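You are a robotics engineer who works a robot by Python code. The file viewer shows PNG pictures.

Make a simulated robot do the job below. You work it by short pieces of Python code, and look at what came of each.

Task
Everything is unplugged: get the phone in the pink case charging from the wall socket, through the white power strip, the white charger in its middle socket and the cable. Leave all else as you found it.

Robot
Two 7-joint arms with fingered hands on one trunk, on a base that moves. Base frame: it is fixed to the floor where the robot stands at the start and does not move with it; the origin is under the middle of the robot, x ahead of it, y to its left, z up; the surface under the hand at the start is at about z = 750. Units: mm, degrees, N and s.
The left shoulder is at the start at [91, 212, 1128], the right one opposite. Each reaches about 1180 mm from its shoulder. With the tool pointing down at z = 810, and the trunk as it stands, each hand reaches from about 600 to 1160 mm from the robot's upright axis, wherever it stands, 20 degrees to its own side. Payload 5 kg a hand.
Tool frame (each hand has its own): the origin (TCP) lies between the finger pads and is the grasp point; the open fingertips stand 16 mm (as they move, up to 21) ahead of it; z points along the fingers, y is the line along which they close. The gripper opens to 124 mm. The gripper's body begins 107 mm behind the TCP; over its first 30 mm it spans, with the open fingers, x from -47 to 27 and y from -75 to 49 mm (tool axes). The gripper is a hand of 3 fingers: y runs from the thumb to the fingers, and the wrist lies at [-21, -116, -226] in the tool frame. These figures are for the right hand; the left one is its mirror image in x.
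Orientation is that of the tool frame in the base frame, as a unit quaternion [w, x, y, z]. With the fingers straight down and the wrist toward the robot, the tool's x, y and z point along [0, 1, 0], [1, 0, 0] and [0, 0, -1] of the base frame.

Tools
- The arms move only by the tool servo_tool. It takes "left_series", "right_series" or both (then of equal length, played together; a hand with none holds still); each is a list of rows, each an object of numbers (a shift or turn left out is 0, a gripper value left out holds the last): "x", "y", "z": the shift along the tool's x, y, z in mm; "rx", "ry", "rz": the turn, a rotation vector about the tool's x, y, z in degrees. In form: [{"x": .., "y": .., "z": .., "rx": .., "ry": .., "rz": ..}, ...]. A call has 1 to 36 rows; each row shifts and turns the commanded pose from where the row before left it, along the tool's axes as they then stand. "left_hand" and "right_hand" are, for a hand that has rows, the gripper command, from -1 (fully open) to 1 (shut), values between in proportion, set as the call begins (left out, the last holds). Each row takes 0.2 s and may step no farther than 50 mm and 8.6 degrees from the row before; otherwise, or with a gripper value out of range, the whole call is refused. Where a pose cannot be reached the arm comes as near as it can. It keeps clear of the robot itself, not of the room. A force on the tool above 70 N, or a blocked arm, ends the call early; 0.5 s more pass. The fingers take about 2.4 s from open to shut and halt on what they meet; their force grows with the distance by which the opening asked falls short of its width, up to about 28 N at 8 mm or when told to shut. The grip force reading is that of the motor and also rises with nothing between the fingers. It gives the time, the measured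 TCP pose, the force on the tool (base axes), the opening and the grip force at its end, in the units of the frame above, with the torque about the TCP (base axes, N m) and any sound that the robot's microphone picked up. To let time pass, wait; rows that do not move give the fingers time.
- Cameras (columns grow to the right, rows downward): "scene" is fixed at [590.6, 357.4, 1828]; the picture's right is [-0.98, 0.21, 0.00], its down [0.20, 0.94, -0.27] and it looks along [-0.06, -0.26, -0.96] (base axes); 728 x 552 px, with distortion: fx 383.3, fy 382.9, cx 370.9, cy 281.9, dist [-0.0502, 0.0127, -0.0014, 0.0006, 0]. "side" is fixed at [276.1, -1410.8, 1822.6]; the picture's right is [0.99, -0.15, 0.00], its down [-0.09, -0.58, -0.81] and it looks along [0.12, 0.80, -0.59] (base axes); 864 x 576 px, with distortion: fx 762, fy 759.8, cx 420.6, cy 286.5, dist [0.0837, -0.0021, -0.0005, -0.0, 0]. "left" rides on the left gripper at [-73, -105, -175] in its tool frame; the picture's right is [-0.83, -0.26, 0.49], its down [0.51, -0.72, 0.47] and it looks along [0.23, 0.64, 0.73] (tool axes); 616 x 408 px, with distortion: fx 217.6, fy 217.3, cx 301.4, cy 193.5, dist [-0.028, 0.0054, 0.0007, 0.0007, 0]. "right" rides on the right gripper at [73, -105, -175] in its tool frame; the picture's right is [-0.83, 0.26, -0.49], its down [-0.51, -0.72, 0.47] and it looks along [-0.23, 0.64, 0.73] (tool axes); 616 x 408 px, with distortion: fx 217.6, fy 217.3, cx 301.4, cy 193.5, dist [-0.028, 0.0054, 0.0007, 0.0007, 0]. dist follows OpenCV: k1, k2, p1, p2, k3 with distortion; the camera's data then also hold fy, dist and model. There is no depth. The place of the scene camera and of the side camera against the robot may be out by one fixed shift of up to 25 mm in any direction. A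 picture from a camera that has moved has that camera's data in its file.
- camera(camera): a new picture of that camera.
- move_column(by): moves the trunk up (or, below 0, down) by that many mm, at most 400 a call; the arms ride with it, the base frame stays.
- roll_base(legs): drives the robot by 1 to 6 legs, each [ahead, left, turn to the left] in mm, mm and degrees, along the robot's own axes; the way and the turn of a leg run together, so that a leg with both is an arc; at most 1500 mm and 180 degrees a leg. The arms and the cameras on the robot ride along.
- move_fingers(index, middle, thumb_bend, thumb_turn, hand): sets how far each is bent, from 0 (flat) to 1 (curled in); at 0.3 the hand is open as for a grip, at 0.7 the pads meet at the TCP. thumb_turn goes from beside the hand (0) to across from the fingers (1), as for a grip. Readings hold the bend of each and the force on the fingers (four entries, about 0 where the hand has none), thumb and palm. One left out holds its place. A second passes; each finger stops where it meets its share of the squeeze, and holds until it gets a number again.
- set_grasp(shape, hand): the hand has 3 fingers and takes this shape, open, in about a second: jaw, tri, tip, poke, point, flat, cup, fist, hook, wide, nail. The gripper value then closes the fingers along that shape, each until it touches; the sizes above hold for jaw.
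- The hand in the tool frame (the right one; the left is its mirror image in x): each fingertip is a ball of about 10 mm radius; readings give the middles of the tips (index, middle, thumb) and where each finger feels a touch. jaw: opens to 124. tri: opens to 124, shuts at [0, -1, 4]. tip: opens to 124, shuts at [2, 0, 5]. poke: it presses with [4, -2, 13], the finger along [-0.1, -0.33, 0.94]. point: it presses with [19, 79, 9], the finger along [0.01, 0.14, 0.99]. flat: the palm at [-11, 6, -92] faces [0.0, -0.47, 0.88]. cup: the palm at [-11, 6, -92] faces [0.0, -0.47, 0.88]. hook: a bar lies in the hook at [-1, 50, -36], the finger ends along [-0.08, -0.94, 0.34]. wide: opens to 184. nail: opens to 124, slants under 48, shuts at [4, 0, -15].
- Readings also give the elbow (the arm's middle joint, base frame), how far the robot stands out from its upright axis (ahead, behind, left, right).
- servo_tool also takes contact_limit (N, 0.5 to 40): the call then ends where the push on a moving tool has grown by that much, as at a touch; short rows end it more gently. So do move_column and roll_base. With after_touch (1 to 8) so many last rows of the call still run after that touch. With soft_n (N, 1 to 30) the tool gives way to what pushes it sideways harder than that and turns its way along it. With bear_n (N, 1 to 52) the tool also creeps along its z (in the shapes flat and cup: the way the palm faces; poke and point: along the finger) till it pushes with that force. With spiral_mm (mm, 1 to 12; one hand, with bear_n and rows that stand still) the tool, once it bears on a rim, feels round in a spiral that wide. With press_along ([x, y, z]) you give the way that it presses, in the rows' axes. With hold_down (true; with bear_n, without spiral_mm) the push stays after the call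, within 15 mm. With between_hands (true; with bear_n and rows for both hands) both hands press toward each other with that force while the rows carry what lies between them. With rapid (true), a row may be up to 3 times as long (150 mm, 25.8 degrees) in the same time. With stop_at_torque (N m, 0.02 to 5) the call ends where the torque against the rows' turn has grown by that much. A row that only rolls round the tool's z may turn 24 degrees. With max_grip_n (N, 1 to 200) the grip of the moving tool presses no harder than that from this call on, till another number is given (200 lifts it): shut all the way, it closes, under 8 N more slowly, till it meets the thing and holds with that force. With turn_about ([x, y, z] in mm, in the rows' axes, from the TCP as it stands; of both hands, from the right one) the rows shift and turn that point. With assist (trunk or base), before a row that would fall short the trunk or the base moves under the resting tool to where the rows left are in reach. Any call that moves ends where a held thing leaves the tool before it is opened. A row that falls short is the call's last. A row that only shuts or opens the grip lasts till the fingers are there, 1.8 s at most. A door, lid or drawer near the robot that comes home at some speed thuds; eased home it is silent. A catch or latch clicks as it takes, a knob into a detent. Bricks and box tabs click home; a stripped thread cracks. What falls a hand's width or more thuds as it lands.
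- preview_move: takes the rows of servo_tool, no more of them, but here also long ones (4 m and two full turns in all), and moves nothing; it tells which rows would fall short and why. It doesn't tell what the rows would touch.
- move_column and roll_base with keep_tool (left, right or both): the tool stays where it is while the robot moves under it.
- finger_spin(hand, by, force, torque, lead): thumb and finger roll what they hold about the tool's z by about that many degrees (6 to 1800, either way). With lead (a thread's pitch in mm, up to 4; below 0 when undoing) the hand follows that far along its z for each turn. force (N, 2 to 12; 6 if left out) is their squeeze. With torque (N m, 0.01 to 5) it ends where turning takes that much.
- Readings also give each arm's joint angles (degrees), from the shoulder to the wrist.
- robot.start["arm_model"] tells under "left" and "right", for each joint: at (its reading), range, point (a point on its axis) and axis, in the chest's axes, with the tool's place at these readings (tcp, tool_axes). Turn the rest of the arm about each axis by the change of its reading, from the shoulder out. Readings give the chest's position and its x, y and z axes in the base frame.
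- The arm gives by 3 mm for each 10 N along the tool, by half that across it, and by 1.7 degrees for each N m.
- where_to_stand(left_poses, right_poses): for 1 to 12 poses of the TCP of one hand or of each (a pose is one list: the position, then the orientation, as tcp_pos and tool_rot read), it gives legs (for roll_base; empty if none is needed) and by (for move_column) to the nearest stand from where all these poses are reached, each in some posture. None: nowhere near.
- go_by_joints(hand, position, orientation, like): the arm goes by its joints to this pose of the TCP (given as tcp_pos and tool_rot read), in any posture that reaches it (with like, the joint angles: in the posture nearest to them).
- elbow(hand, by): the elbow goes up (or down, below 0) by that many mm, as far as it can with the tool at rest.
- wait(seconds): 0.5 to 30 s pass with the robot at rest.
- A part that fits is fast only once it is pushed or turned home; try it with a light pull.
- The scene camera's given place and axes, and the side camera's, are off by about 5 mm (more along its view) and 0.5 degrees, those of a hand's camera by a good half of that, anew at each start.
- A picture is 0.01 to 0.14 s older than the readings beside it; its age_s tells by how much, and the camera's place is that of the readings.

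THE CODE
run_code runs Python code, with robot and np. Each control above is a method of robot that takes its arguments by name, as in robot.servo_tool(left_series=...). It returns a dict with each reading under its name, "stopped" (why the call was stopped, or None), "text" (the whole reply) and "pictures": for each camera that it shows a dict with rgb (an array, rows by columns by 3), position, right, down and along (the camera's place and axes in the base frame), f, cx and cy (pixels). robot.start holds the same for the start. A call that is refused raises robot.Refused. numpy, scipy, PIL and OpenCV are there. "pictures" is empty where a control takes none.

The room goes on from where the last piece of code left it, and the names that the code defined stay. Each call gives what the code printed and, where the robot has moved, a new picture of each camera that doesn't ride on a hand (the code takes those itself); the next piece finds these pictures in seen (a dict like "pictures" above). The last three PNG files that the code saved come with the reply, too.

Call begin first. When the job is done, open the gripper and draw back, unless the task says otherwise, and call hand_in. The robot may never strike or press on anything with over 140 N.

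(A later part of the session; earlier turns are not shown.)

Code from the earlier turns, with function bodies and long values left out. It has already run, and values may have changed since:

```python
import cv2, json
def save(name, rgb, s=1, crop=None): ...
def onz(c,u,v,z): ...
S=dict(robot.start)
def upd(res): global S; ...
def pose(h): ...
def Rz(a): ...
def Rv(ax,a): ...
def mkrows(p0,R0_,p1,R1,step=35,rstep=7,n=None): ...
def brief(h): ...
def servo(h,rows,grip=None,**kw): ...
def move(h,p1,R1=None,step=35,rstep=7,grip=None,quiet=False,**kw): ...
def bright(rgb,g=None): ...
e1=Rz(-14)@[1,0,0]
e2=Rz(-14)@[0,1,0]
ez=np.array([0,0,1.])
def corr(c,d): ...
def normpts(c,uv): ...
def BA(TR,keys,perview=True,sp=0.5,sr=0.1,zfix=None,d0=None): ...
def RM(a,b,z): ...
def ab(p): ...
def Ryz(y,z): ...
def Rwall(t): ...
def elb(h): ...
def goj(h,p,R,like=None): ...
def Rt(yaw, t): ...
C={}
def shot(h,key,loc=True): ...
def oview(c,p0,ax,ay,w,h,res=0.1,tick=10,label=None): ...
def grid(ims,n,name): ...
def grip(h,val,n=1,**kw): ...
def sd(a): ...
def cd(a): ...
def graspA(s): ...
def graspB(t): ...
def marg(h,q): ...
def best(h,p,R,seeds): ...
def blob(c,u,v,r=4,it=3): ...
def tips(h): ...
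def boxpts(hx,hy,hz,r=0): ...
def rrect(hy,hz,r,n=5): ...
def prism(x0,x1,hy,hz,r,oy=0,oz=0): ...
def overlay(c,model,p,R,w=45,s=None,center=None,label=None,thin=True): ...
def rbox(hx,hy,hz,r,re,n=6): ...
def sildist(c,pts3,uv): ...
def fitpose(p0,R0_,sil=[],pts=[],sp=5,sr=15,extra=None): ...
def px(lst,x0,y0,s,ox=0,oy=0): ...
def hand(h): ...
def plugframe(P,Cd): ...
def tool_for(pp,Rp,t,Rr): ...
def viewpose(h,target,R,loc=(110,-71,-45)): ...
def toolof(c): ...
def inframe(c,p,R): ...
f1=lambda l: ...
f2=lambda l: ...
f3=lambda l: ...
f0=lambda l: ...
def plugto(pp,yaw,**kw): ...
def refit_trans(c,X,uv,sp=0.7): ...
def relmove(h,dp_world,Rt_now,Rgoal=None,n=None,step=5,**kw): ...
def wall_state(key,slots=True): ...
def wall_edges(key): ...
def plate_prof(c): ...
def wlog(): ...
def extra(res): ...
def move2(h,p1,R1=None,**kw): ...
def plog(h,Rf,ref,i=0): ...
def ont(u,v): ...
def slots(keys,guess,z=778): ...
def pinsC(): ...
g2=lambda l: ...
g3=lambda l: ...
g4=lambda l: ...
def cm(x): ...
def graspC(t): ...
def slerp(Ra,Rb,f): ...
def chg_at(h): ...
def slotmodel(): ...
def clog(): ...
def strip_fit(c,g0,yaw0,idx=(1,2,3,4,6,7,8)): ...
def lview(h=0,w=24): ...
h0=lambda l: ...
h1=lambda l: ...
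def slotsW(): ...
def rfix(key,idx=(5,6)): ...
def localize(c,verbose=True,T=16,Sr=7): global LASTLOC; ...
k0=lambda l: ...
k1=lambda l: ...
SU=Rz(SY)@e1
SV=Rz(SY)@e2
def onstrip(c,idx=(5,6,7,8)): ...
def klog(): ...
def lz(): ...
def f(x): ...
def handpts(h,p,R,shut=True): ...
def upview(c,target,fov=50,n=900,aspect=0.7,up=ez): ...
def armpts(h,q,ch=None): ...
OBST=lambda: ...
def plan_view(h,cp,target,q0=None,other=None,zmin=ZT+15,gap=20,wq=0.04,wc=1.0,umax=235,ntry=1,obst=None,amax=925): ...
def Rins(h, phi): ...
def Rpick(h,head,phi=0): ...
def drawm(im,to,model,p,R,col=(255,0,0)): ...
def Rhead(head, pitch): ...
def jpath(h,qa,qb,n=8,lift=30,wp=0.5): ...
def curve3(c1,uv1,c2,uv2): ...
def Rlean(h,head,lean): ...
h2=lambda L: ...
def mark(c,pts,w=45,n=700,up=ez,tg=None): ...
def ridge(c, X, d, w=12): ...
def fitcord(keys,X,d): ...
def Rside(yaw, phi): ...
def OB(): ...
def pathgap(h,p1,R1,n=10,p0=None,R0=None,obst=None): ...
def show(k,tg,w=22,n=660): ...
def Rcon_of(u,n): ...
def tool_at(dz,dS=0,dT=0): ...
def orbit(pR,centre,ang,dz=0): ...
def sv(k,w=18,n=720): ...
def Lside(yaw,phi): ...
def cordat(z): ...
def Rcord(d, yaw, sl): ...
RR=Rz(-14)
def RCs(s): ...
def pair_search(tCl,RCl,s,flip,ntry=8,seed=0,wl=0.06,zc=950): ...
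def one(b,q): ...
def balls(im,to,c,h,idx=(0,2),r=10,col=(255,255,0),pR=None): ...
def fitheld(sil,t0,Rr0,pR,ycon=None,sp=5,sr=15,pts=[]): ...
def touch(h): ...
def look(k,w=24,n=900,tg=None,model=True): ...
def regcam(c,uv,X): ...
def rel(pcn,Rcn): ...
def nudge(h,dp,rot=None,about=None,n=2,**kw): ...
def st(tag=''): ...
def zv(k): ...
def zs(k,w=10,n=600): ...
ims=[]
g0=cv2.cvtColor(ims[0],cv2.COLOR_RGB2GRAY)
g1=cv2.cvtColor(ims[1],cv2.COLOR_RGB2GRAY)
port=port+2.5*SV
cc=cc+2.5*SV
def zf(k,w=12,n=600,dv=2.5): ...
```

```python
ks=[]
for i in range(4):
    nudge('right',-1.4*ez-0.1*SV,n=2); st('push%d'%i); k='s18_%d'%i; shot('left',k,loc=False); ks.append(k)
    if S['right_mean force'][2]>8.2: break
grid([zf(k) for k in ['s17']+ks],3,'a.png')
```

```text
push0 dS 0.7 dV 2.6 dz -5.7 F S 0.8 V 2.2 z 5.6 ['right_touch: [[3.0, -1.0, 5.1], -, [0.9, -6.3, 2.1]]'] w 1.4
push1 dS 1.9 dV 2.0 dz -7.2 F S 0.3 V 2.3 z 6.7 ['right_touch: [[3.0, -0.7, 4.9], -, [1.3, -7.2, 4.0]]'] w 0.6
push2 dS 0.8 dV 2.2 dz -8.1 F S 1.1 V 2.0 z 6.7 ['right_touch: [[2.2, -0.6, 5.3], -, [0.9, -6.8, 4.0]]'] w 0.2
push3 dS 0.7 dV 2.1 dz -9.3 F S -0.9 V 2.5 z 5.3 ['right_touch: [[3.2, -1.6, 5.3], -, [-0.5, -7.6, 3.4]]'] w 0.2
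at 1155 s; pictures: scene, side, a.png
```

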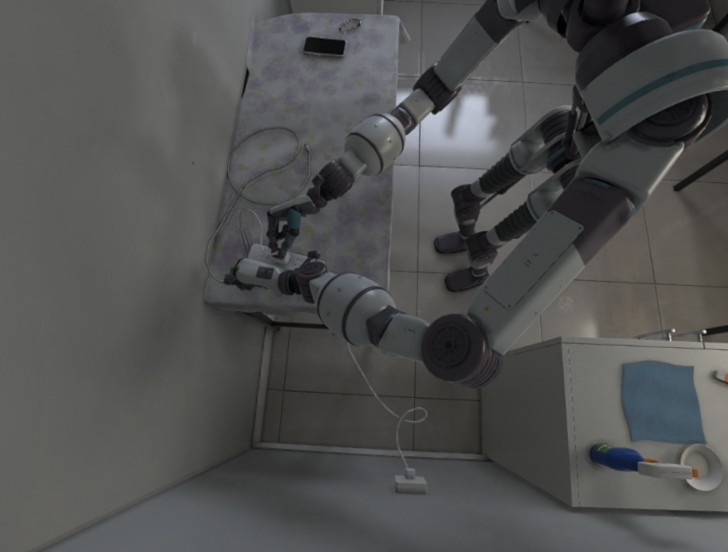

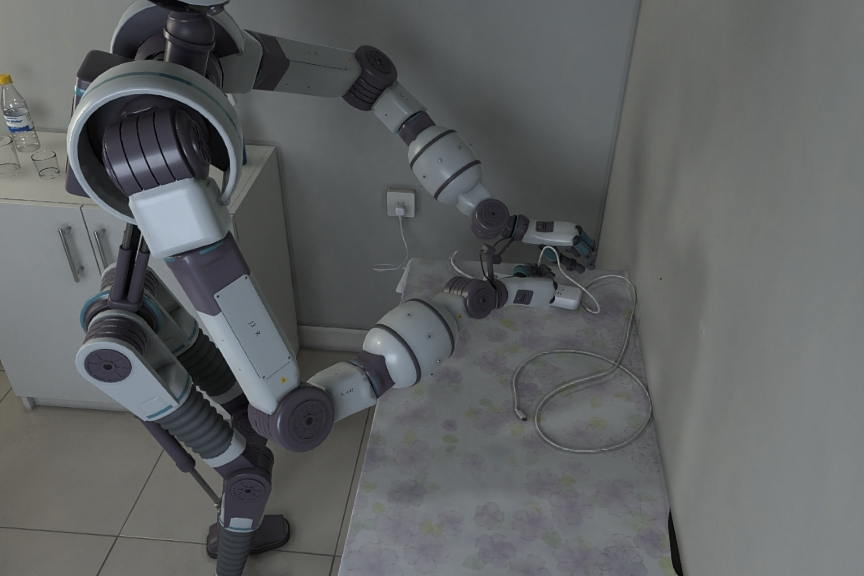

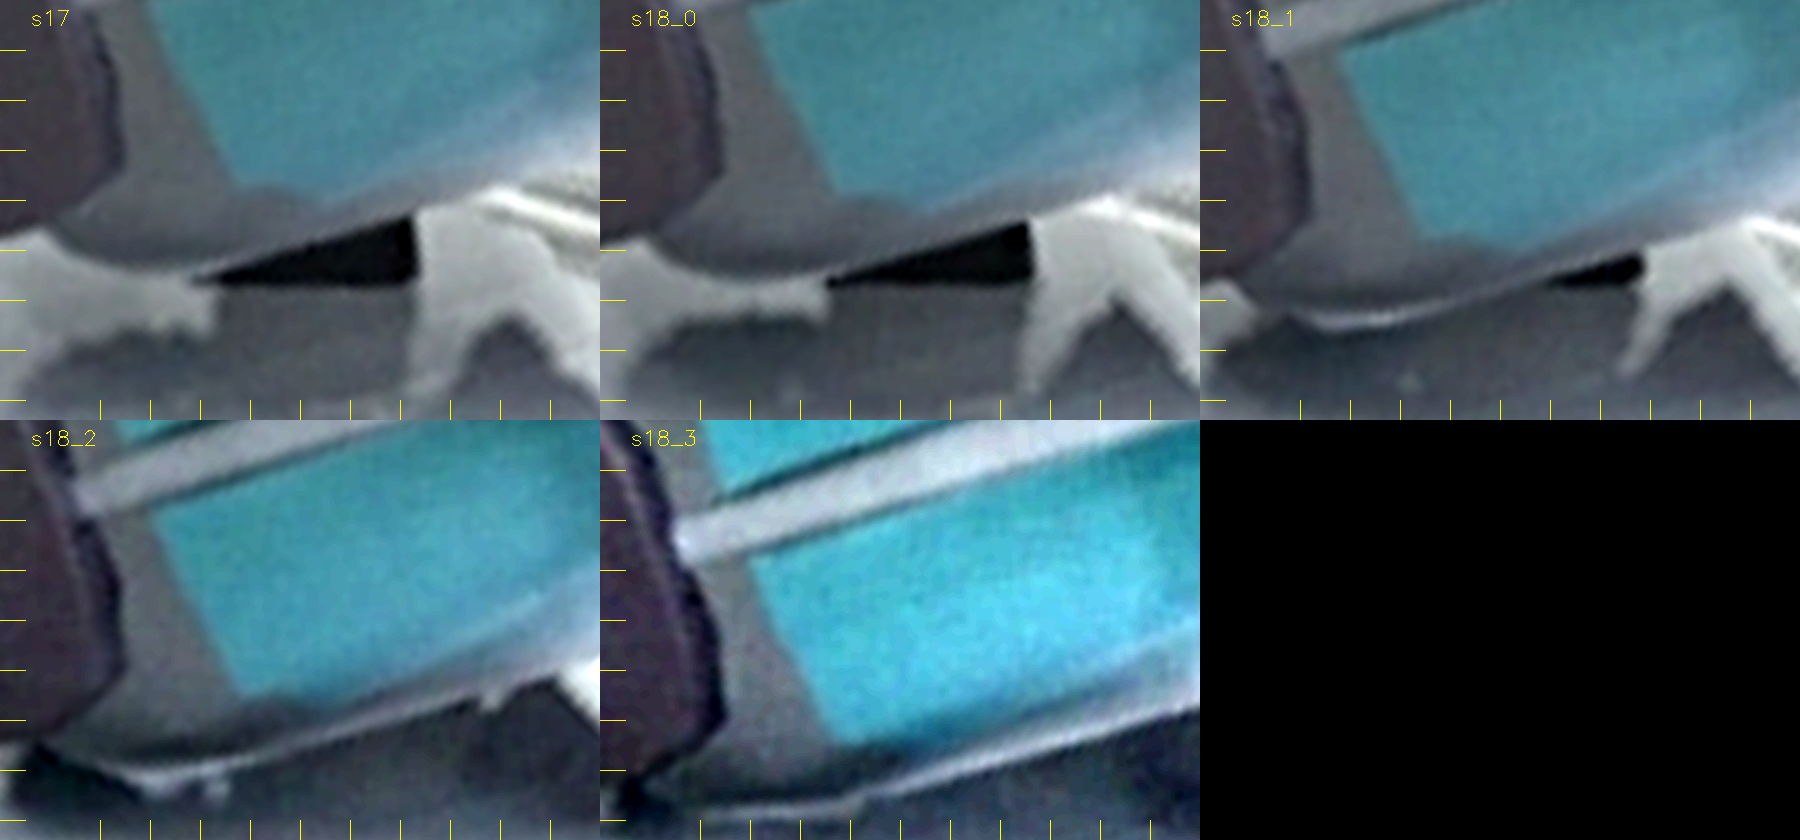

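```python
cr=shot('right','s18r',loc=False)
ims=[upview(C[k],port-5*ez,45,n=600,aspect=1.0)[0] for k in ('s17','s18_0','s18_1','s18_2','s18_3')]
grid(ims,3,'a.png'); save('b.png',bright(C['s18_3']['rgb']),2); save('c.png',bright(cr['rgb']),2); print(S['right_fingertips'],S['right_finger forces'])
```

```text
[[4.0, 4.9, 5.2], [-13.2, -3.2, -70.7], [-1.0, -14.7, 4.6]] [9.7, 0.1, 0.0, 0.0, 12.3, 0.1]
at 1155 s; pictures: a.png, b.png, c.png
```

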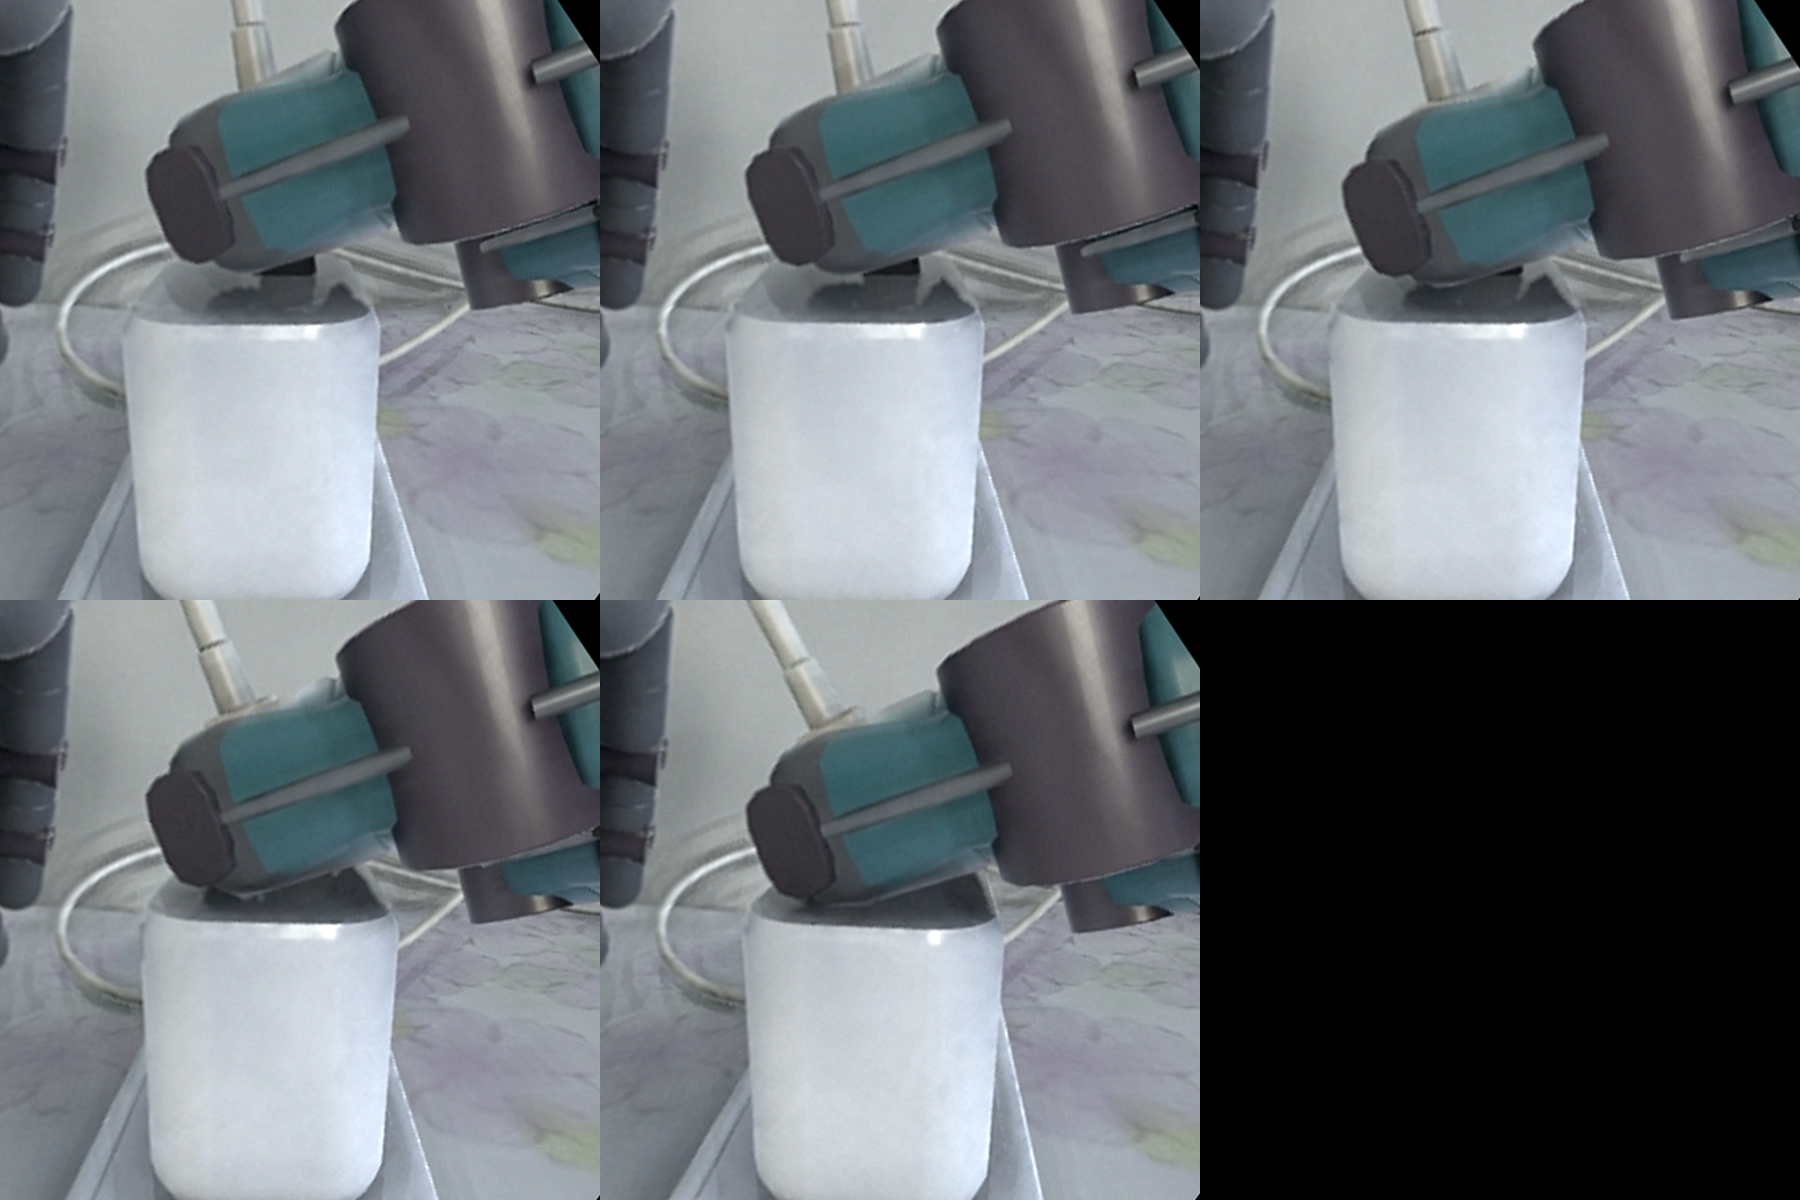

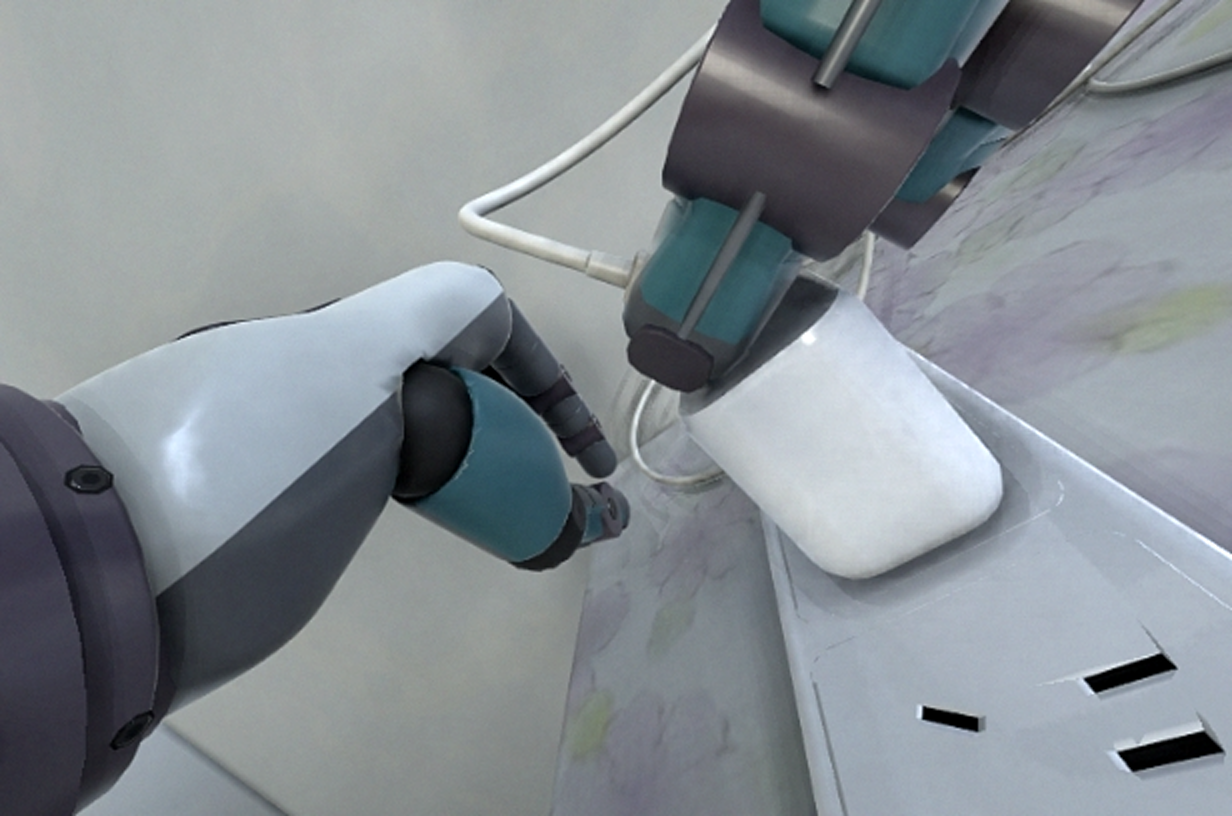

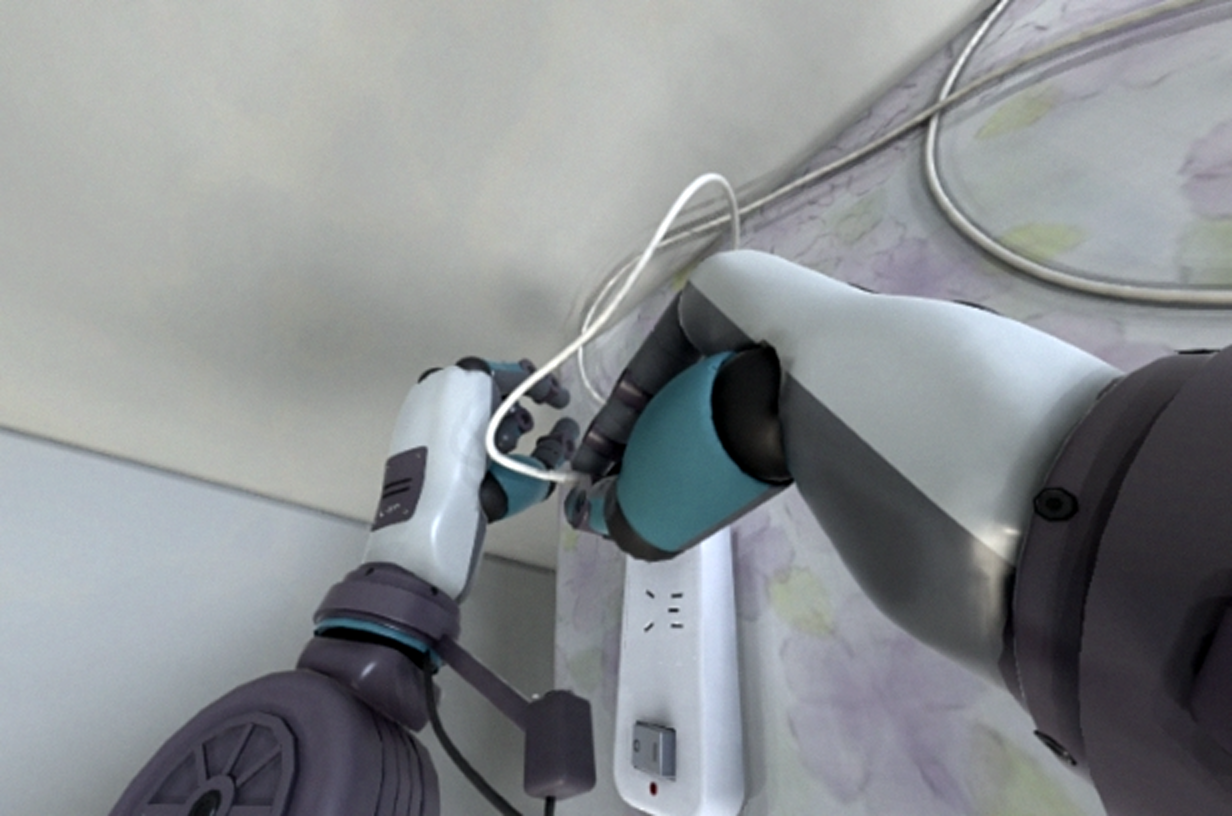

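```python
nudge('right',5*ez+1.0*SV,n=4); st('up'); nudge('right',10*ez,n=3); st('up'); shot('left','s19',loc=False); print(S['right_fingertips'],S['right_finger forces'])
keys=['s6','s7','s8','s9','s10','s11','s12','s13','s14','s15','s16','s17']
pold=port-2.5*SV
def edges(k):
    im,to,b=upview(C[k],pold,30,n=1200,aspect=1.0); g=cv2.GaussianBlur(im.astype(np.float32).mean(2),(0,0),3)
    rows=g[900:1000].mean(0); d=np.gradient(rows); l=np.argmax(d[50:400])+50; r=np.argmin(d[700:1150])+700
    rr=g[585:600].mean(0); dd=np.gradient(rr); e=np.argmax(dd[520:760])+520
    return l,r,e
for k in keys:
    l,r,e=edges(k); print(k,l,r,e,'rel mm %.2f'%((e-600)*0.05-((l+r)/2-600)*0.05*0.85))
save('a.png',upview(C['s19'],port+5*ez,45,n=900,aspect=1.0)[0])
```

```text
up dS 0.3 dV 3.2 dz -6.6 F S -1.0 V 0.3 z -0.8 ['right_touch: [[1.8, -0.8, 5.4], -, [-0.9, -5.8, 2.6]]'] w 1.2
up dS 0.4 dV 3.1 dz 3.4 F S -0.4 V 0.0 z -0.1 ['right_touch: [[0.6, 0.4, 5.4], -, [-0.8, -5.8, 4.5]]'] w 0.0
[[4.5, 6.3, 5.2], [-13.2, -3.2, -70.7], [-4.1, -13.0, 3.1]] [10.8, 0.1, 0.0, 0.0, 10.9, 0.0]
s6 75 824 636 rel mm 8.20
s7 75 824 640 rel mm 8.40
s8 74 828 642 rel mm 8.43
s9 54 814 614 rel mm 7.76
s10 56 816 616 rel mm 7.77
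s11 50 807 609 rel mm 7.74
s12 90 797 600 rel mm 6.65
s13 87 798 601 rel mm 6.74
s14 50 762 572 rel mm 6.85
s15 50 766 573 rel mm 6.81
s16 56 772 580 rel mm 6.91
s17 74 784 595 rel mm 7.02
at 1159 s; pictures: scene, side, a.png
```

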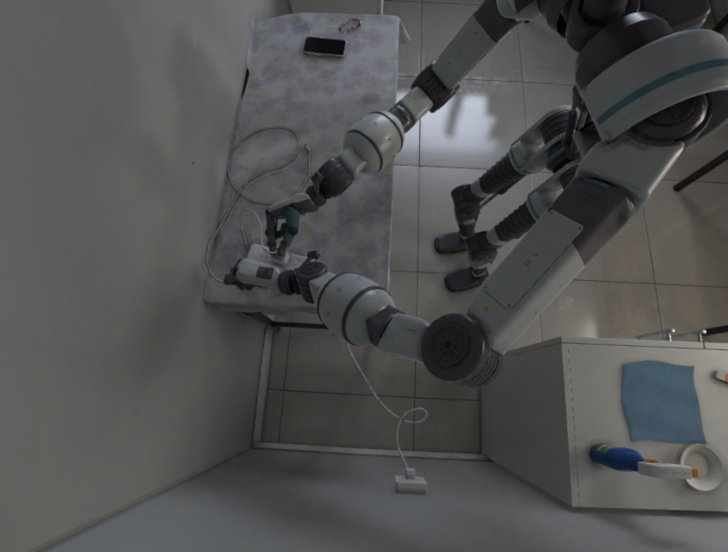

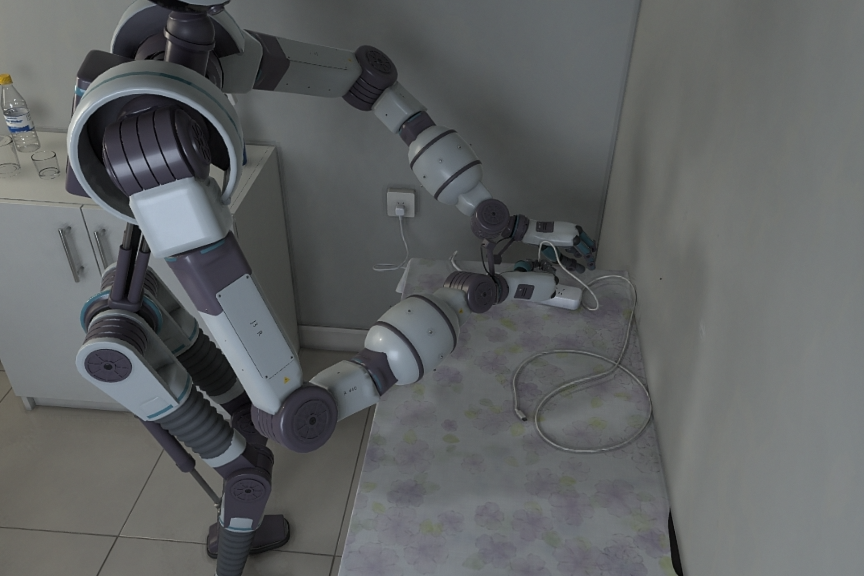

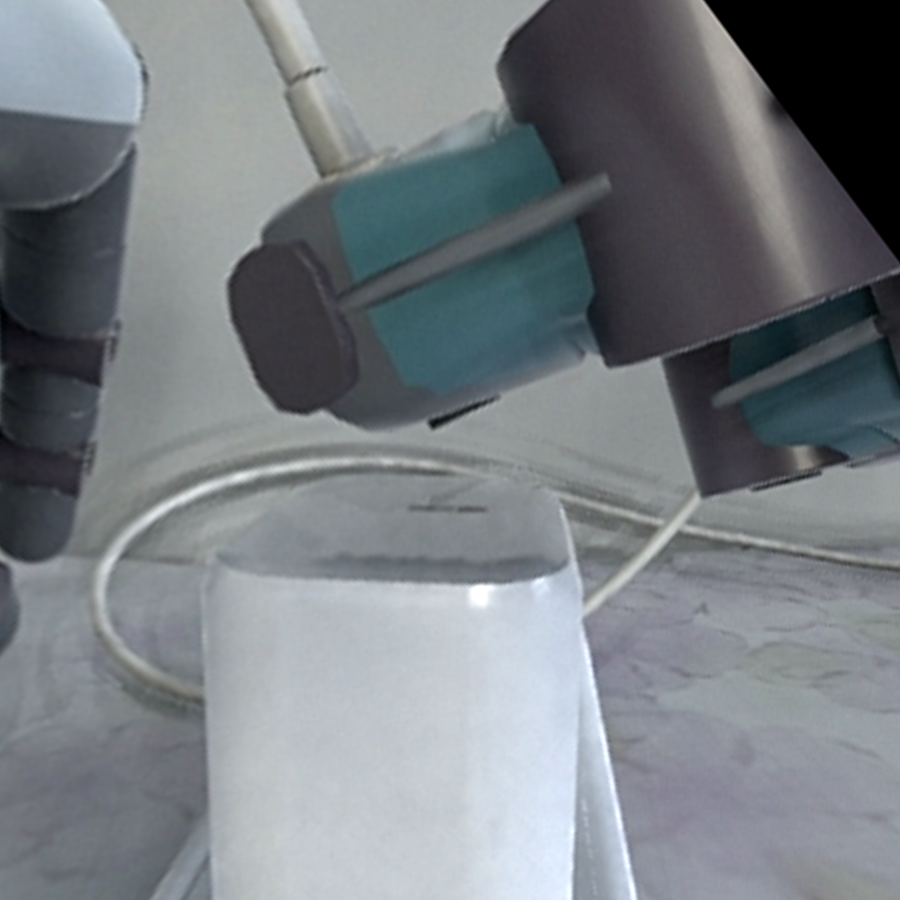

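```python
p,R=pose('right'); servo('right',mkrows(p,R,p+25*ez-35*e2,R,8,2),max_grip_n=9); brief('right'); print(S['right_fingertips'],touch('right'))
upd(robot.wait(seconds=0.6)); cr=shot('right','t1r',loc=False); cl=shot('left','t1',loc=False)
c0=RM(720,125,779.55)
ims=[]
for c in (C['r2r'],cr):
    o=oview(c,c0,-e2,-e1,70,130,res=0.25,tick=20); ims.append(o[0] if isinstance(o,tuple) else o)
grid(ims,2,'a.png'); save('b.png',bright(cr['rgb']),2)
```

```text
right t 1162.8 p [745.1 -89.  868.8] y [ 0.86 -0.45 -0.22] z [ 0.41  0.89 -0.22] F [0.6, 0.1, -0.3] w 0.0 g 9.0 J [34.0, 19.4, -36.2, 100.3, 3.9, -30.2, 114.4] el [191.8, -497.0, 877.1] stop None
[[3.8, 6.9, 6.2], [-13.2, -3.2, -70.7], [-2.3, -13.1, 2.8]] ['right_touch: [[2.2, -0.2, 5.1], -, [0.6, -4.9, 4.7]]']
at 1164 s; pictures: scene, side, a.png, b.png
```

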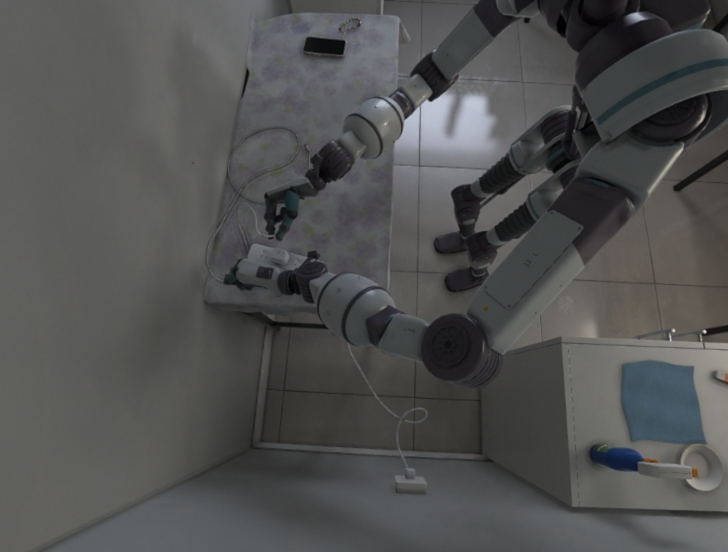

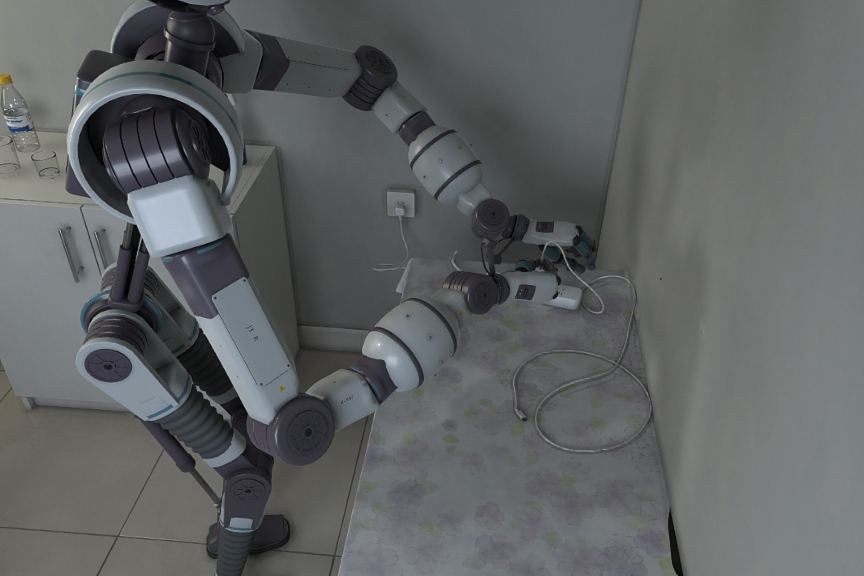

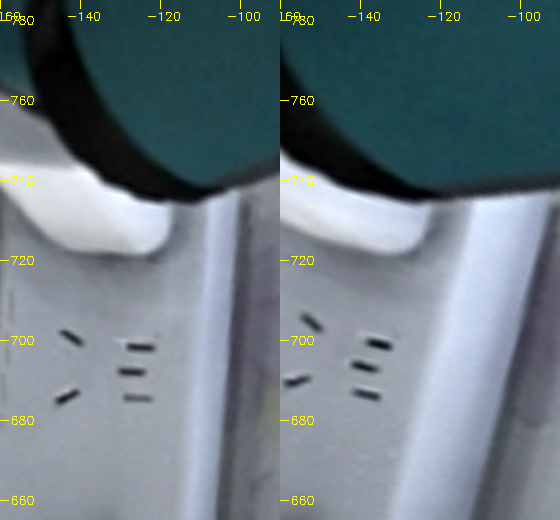

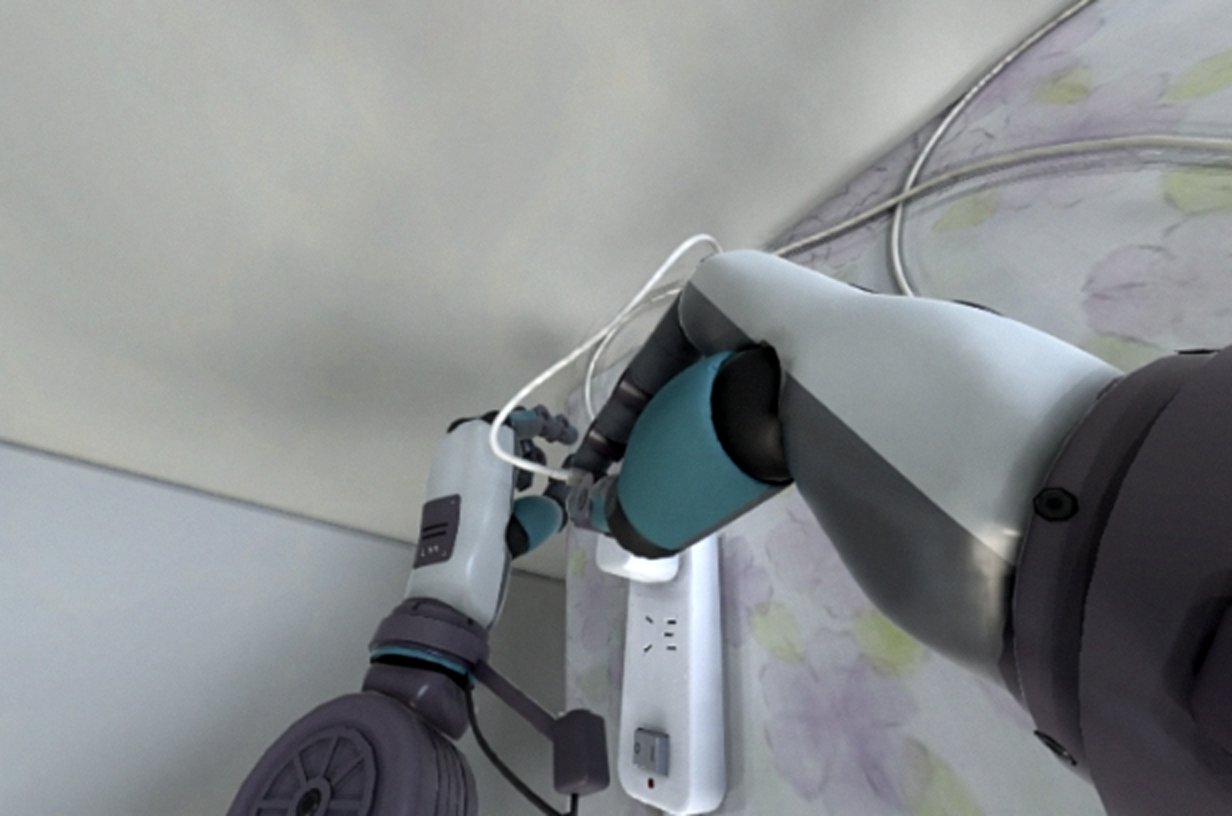

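```python
SUo,SVo=SU.copy(),SV.copy(); SU=Rz(-8.3)@SU; SV=Rz(-8.3)@SV
# port from the last close left view
im,to,b=upview(C['t1'],port,25,n=900,aspect=0.8); save('b.png',im)
p,R=pose('right'); Rn=Rz(-5)@Rv(SUo,-24)@R
move('right',p+8*ez,Rn,rstep=3,step=8); upd(robot.wait(seconds=0.6)); print(S['right_fingertips'],touch('right'))
cl=shot('left','t2',loc=False); save('a.png',bright(cl['rgb']),2)
```

```text
right t 1165.8 p [745.1 -89.5 877.4] y [ 0.79 -0.59 -0.15] z [ 0.41  0.69 -0.6 ] F [0.3, 0.5, 0.1] w 0.0 g 9.1 J [41.0, 17.5, -41.0, 105.7, -1.9, -62.1, 108.3] el [245.4, -481.7, 895.1] stop None
   err [ 0.1 -0.4  0.6] 0.37
[[3.8, 6.9, 6.2], [-13.2, -3.2, -70.7], [-2.3, -13.1, 2.8]] ['right_touch: [[1.3, 0.9, 4.5], -, [-0.2, -4.8, 3.0]]']
at 1167 s; pictures: scene, side, b.png, a.png
```

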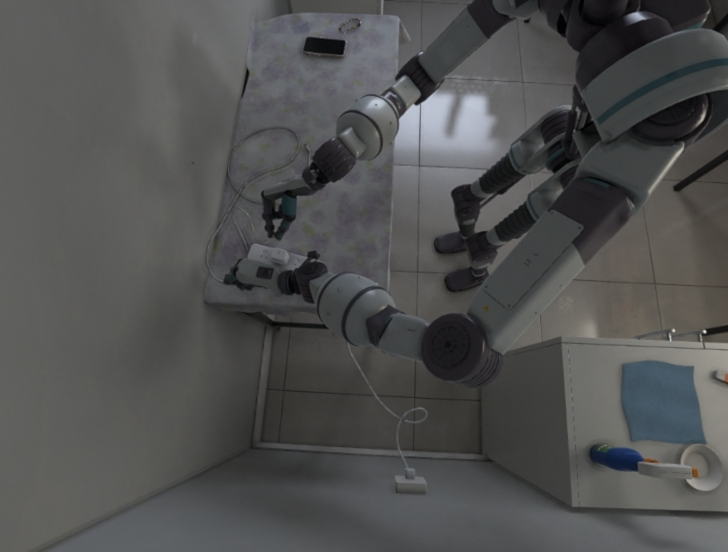

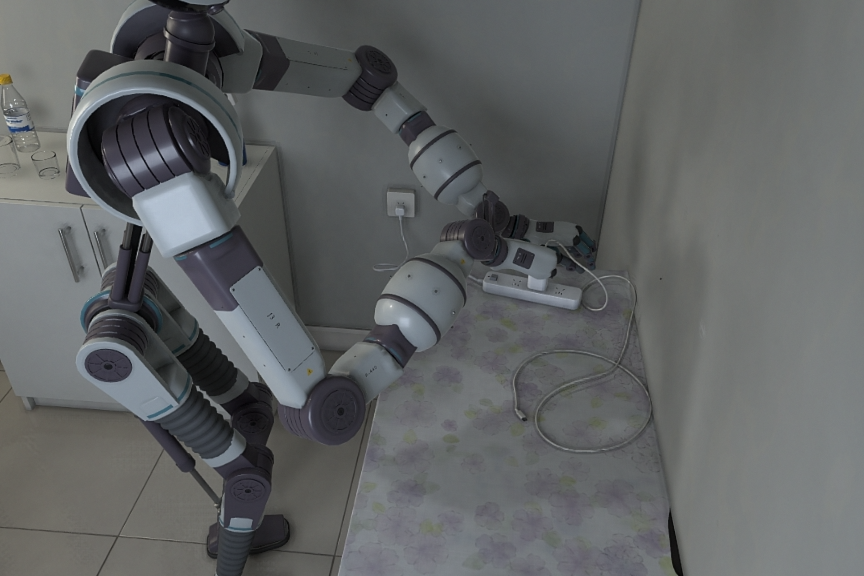

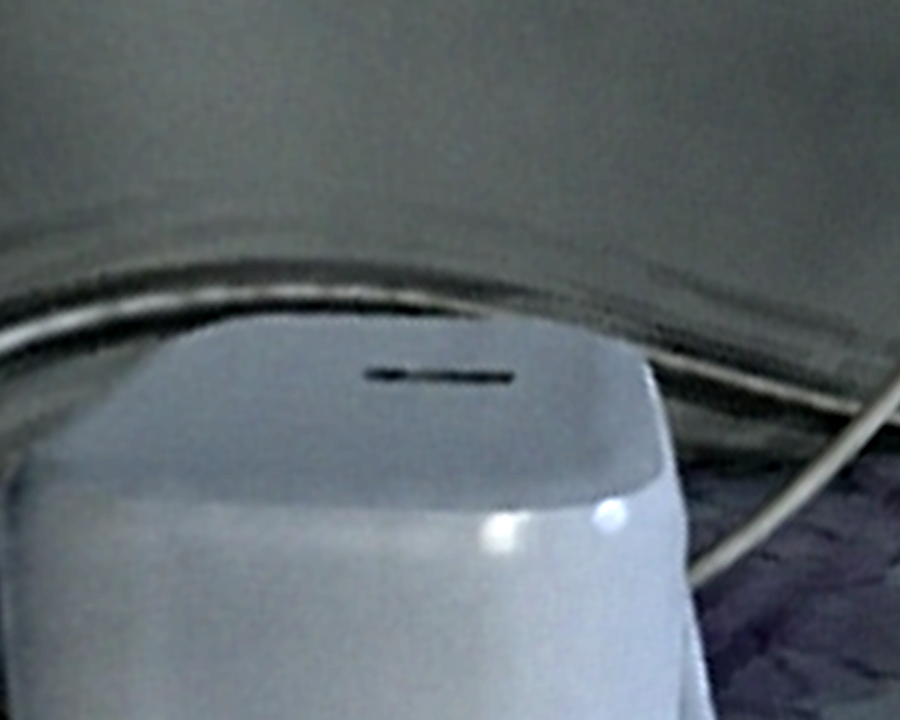

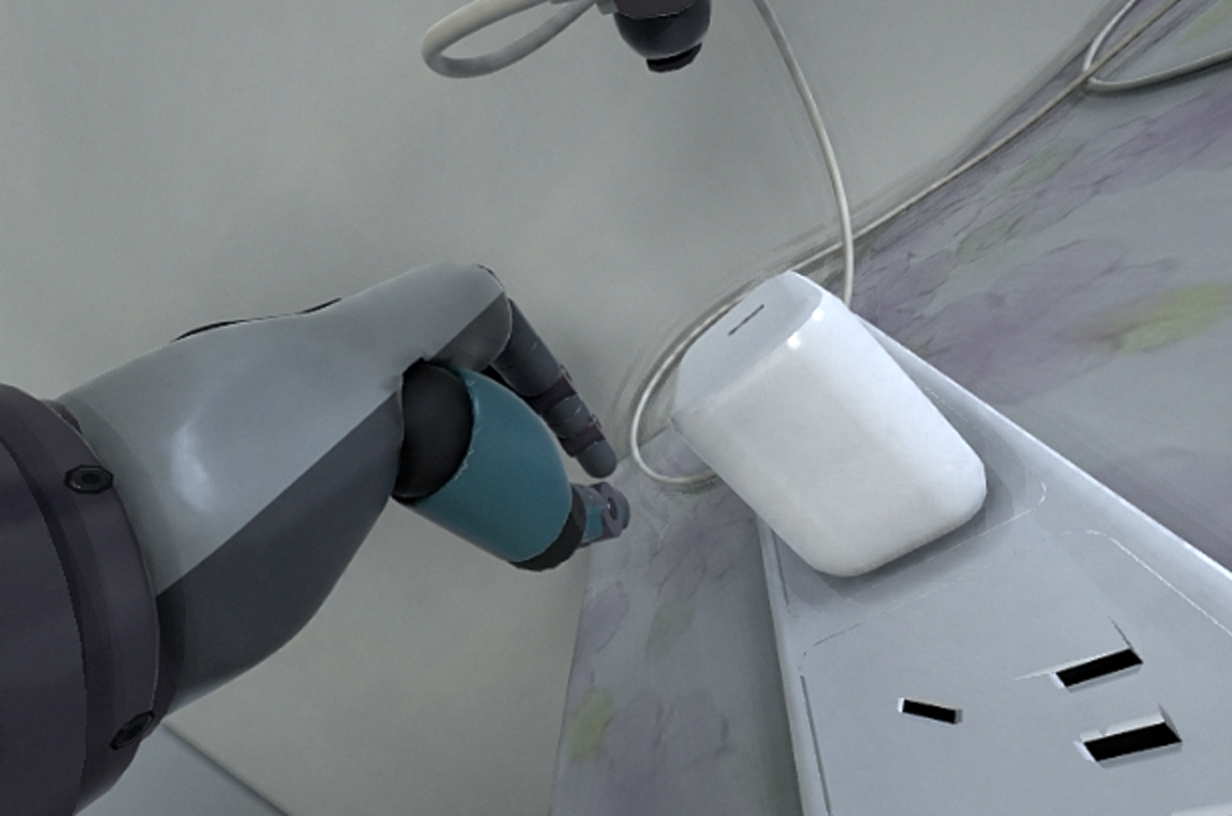

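```python
uvp=one(b,(439,376)); port=onz(C['t1'],*uvp,port[2]) if False else port
p,R=pose('right'); move('right',port+31*ez-1*SV,Rn,step=10); upd(robot.wait(seconds=0.6))
cl=shot('left','t3',loc=False); save('a.png',upview(cl,port+18*ez,32,n=1000,aspect=1.0)[0]); print(S['right_fingertips'],touch('right'))
```

```text
right t 1168.0 p [752.6 -54.9 852.7] y [ 0.79 -0.59 -0.14] z [ 0.41  0.69 -0.59] F [0.2, 0.0, -0.4] w 0.0 g 9.5 J [41.3, 14.3, -42.9, 101.1, -5.6, -59.4, 110.2] el [248.3, -456.0, 891.8] stop None
   err [ 1.85  1.4  -0.24] 0.26
[[3.8, 6.9, 6.2], [-13.2, -3.2, -70.7], [-3.3, -13.3, 3.2]] ['right_touch: [[2.0, 0.2, 4.3], -, [-0.8, -4.5, 3.6]]']
at 1169 s; pictures: scene, side, a.png
```

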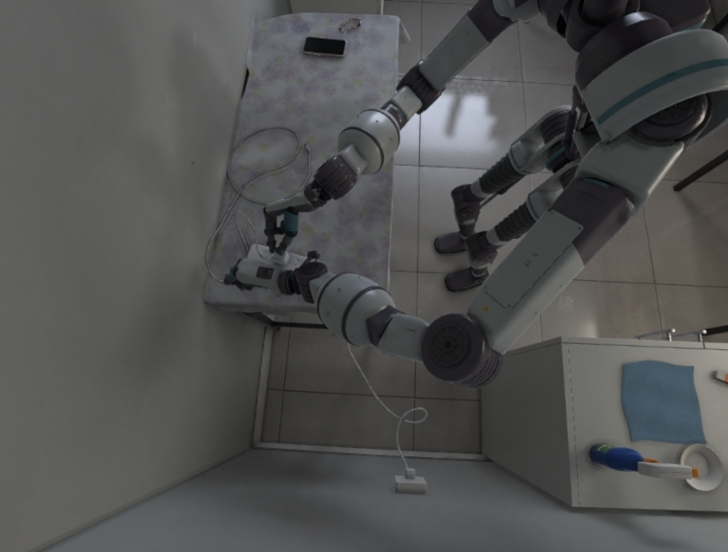

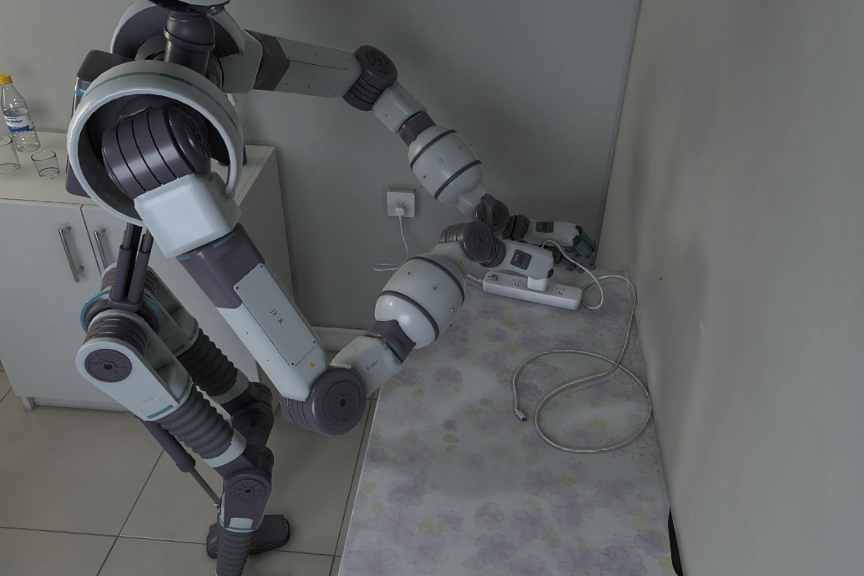

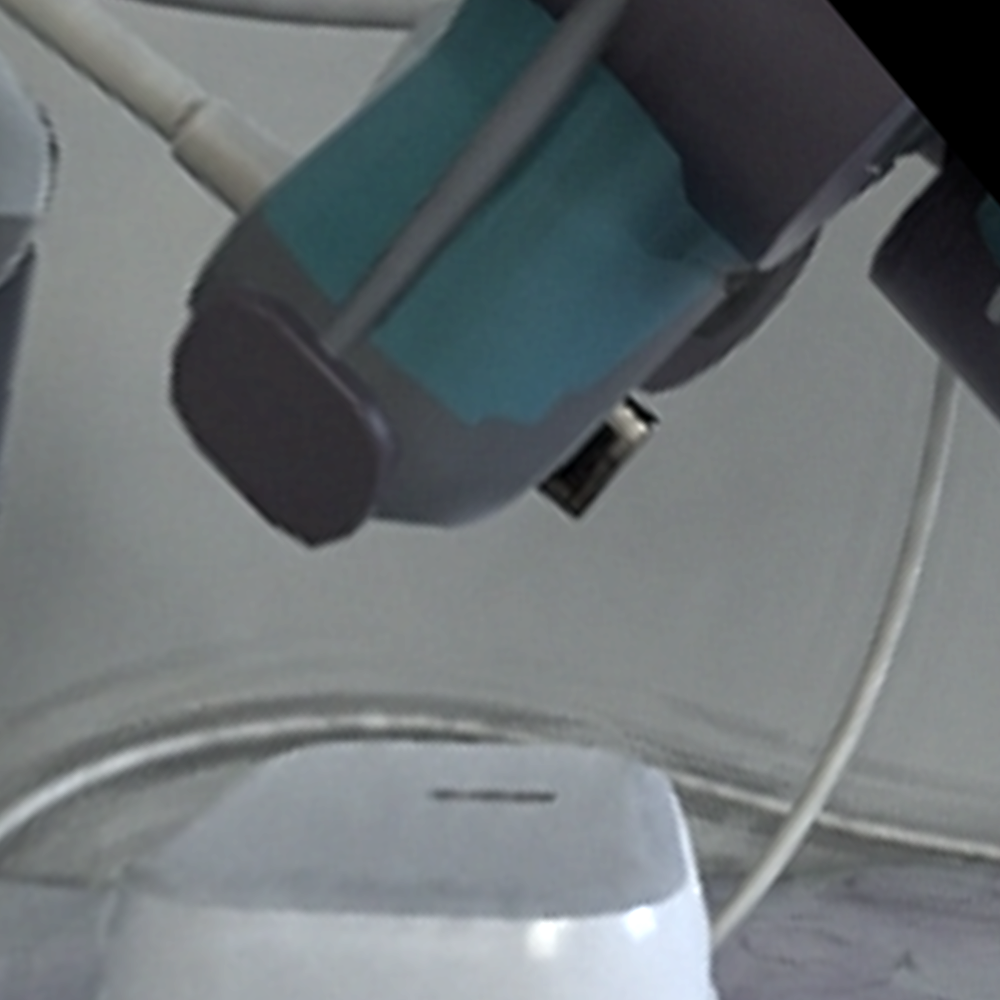

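```python
Rr_=Rside(-4.6,60)
move('right',RM(735,60,905),slerp(Rn,Rr_,0.5),step=12,rstep=3,quiet=True); move('right',RM(720,-40,930),Rr_,step=15,rstep=3); print(S['right_fingertips'],touch('right'))
cordP=np.array([RM(*p) for p in [(780,-30,930),(820,0,880),(850,40,820),(870,90,780),(880,150,760),(920,185,780),(950,150,820)]])
Po,ro=OBST(); OB2=(np.vstack([Po,cordP]),np.r_[ro,[14]*len(cordP)])
VT=plan_view('left',port+RR@np.array([-6,3,62.]),port,ntry=4,obst=OB2,wq=0.05,gap=12)
```

```text
right t 1175.9 p [ 689.6 -210.7  929.1] y [ 0.95 -0.32  0.01] z [ 0.28  0.82 -0.5 ] F [-0.8, -0.1, 0.2] w 0.6 g 9.7 J [38.4, 43.4, -39.6, 116.0, 19.8, -35.8, 98.6] el [193.9, -671.1, 979.7] stop None
   err [ 0.66  2.3  -0.9 ] 0.38
[[3.6, 5.8, 4.5], [-13.2, -3.2, -70.7], [-3.0, -14.3, 2.7]] ['right_touch: [[2.0, -0.6, 4.7], -, [-0.8, -6.0, 3.7]]']
left cost 338 camerr [-20.   8. -10.] tcp [892. 222. 789.] q [  90.   34. -110.   76.  156.   37.  -59.] gap 12 zmin 767 el [ 348.  402. 1161.] uv [516. 359.]
at 1176 s; pictures: scene, side
```

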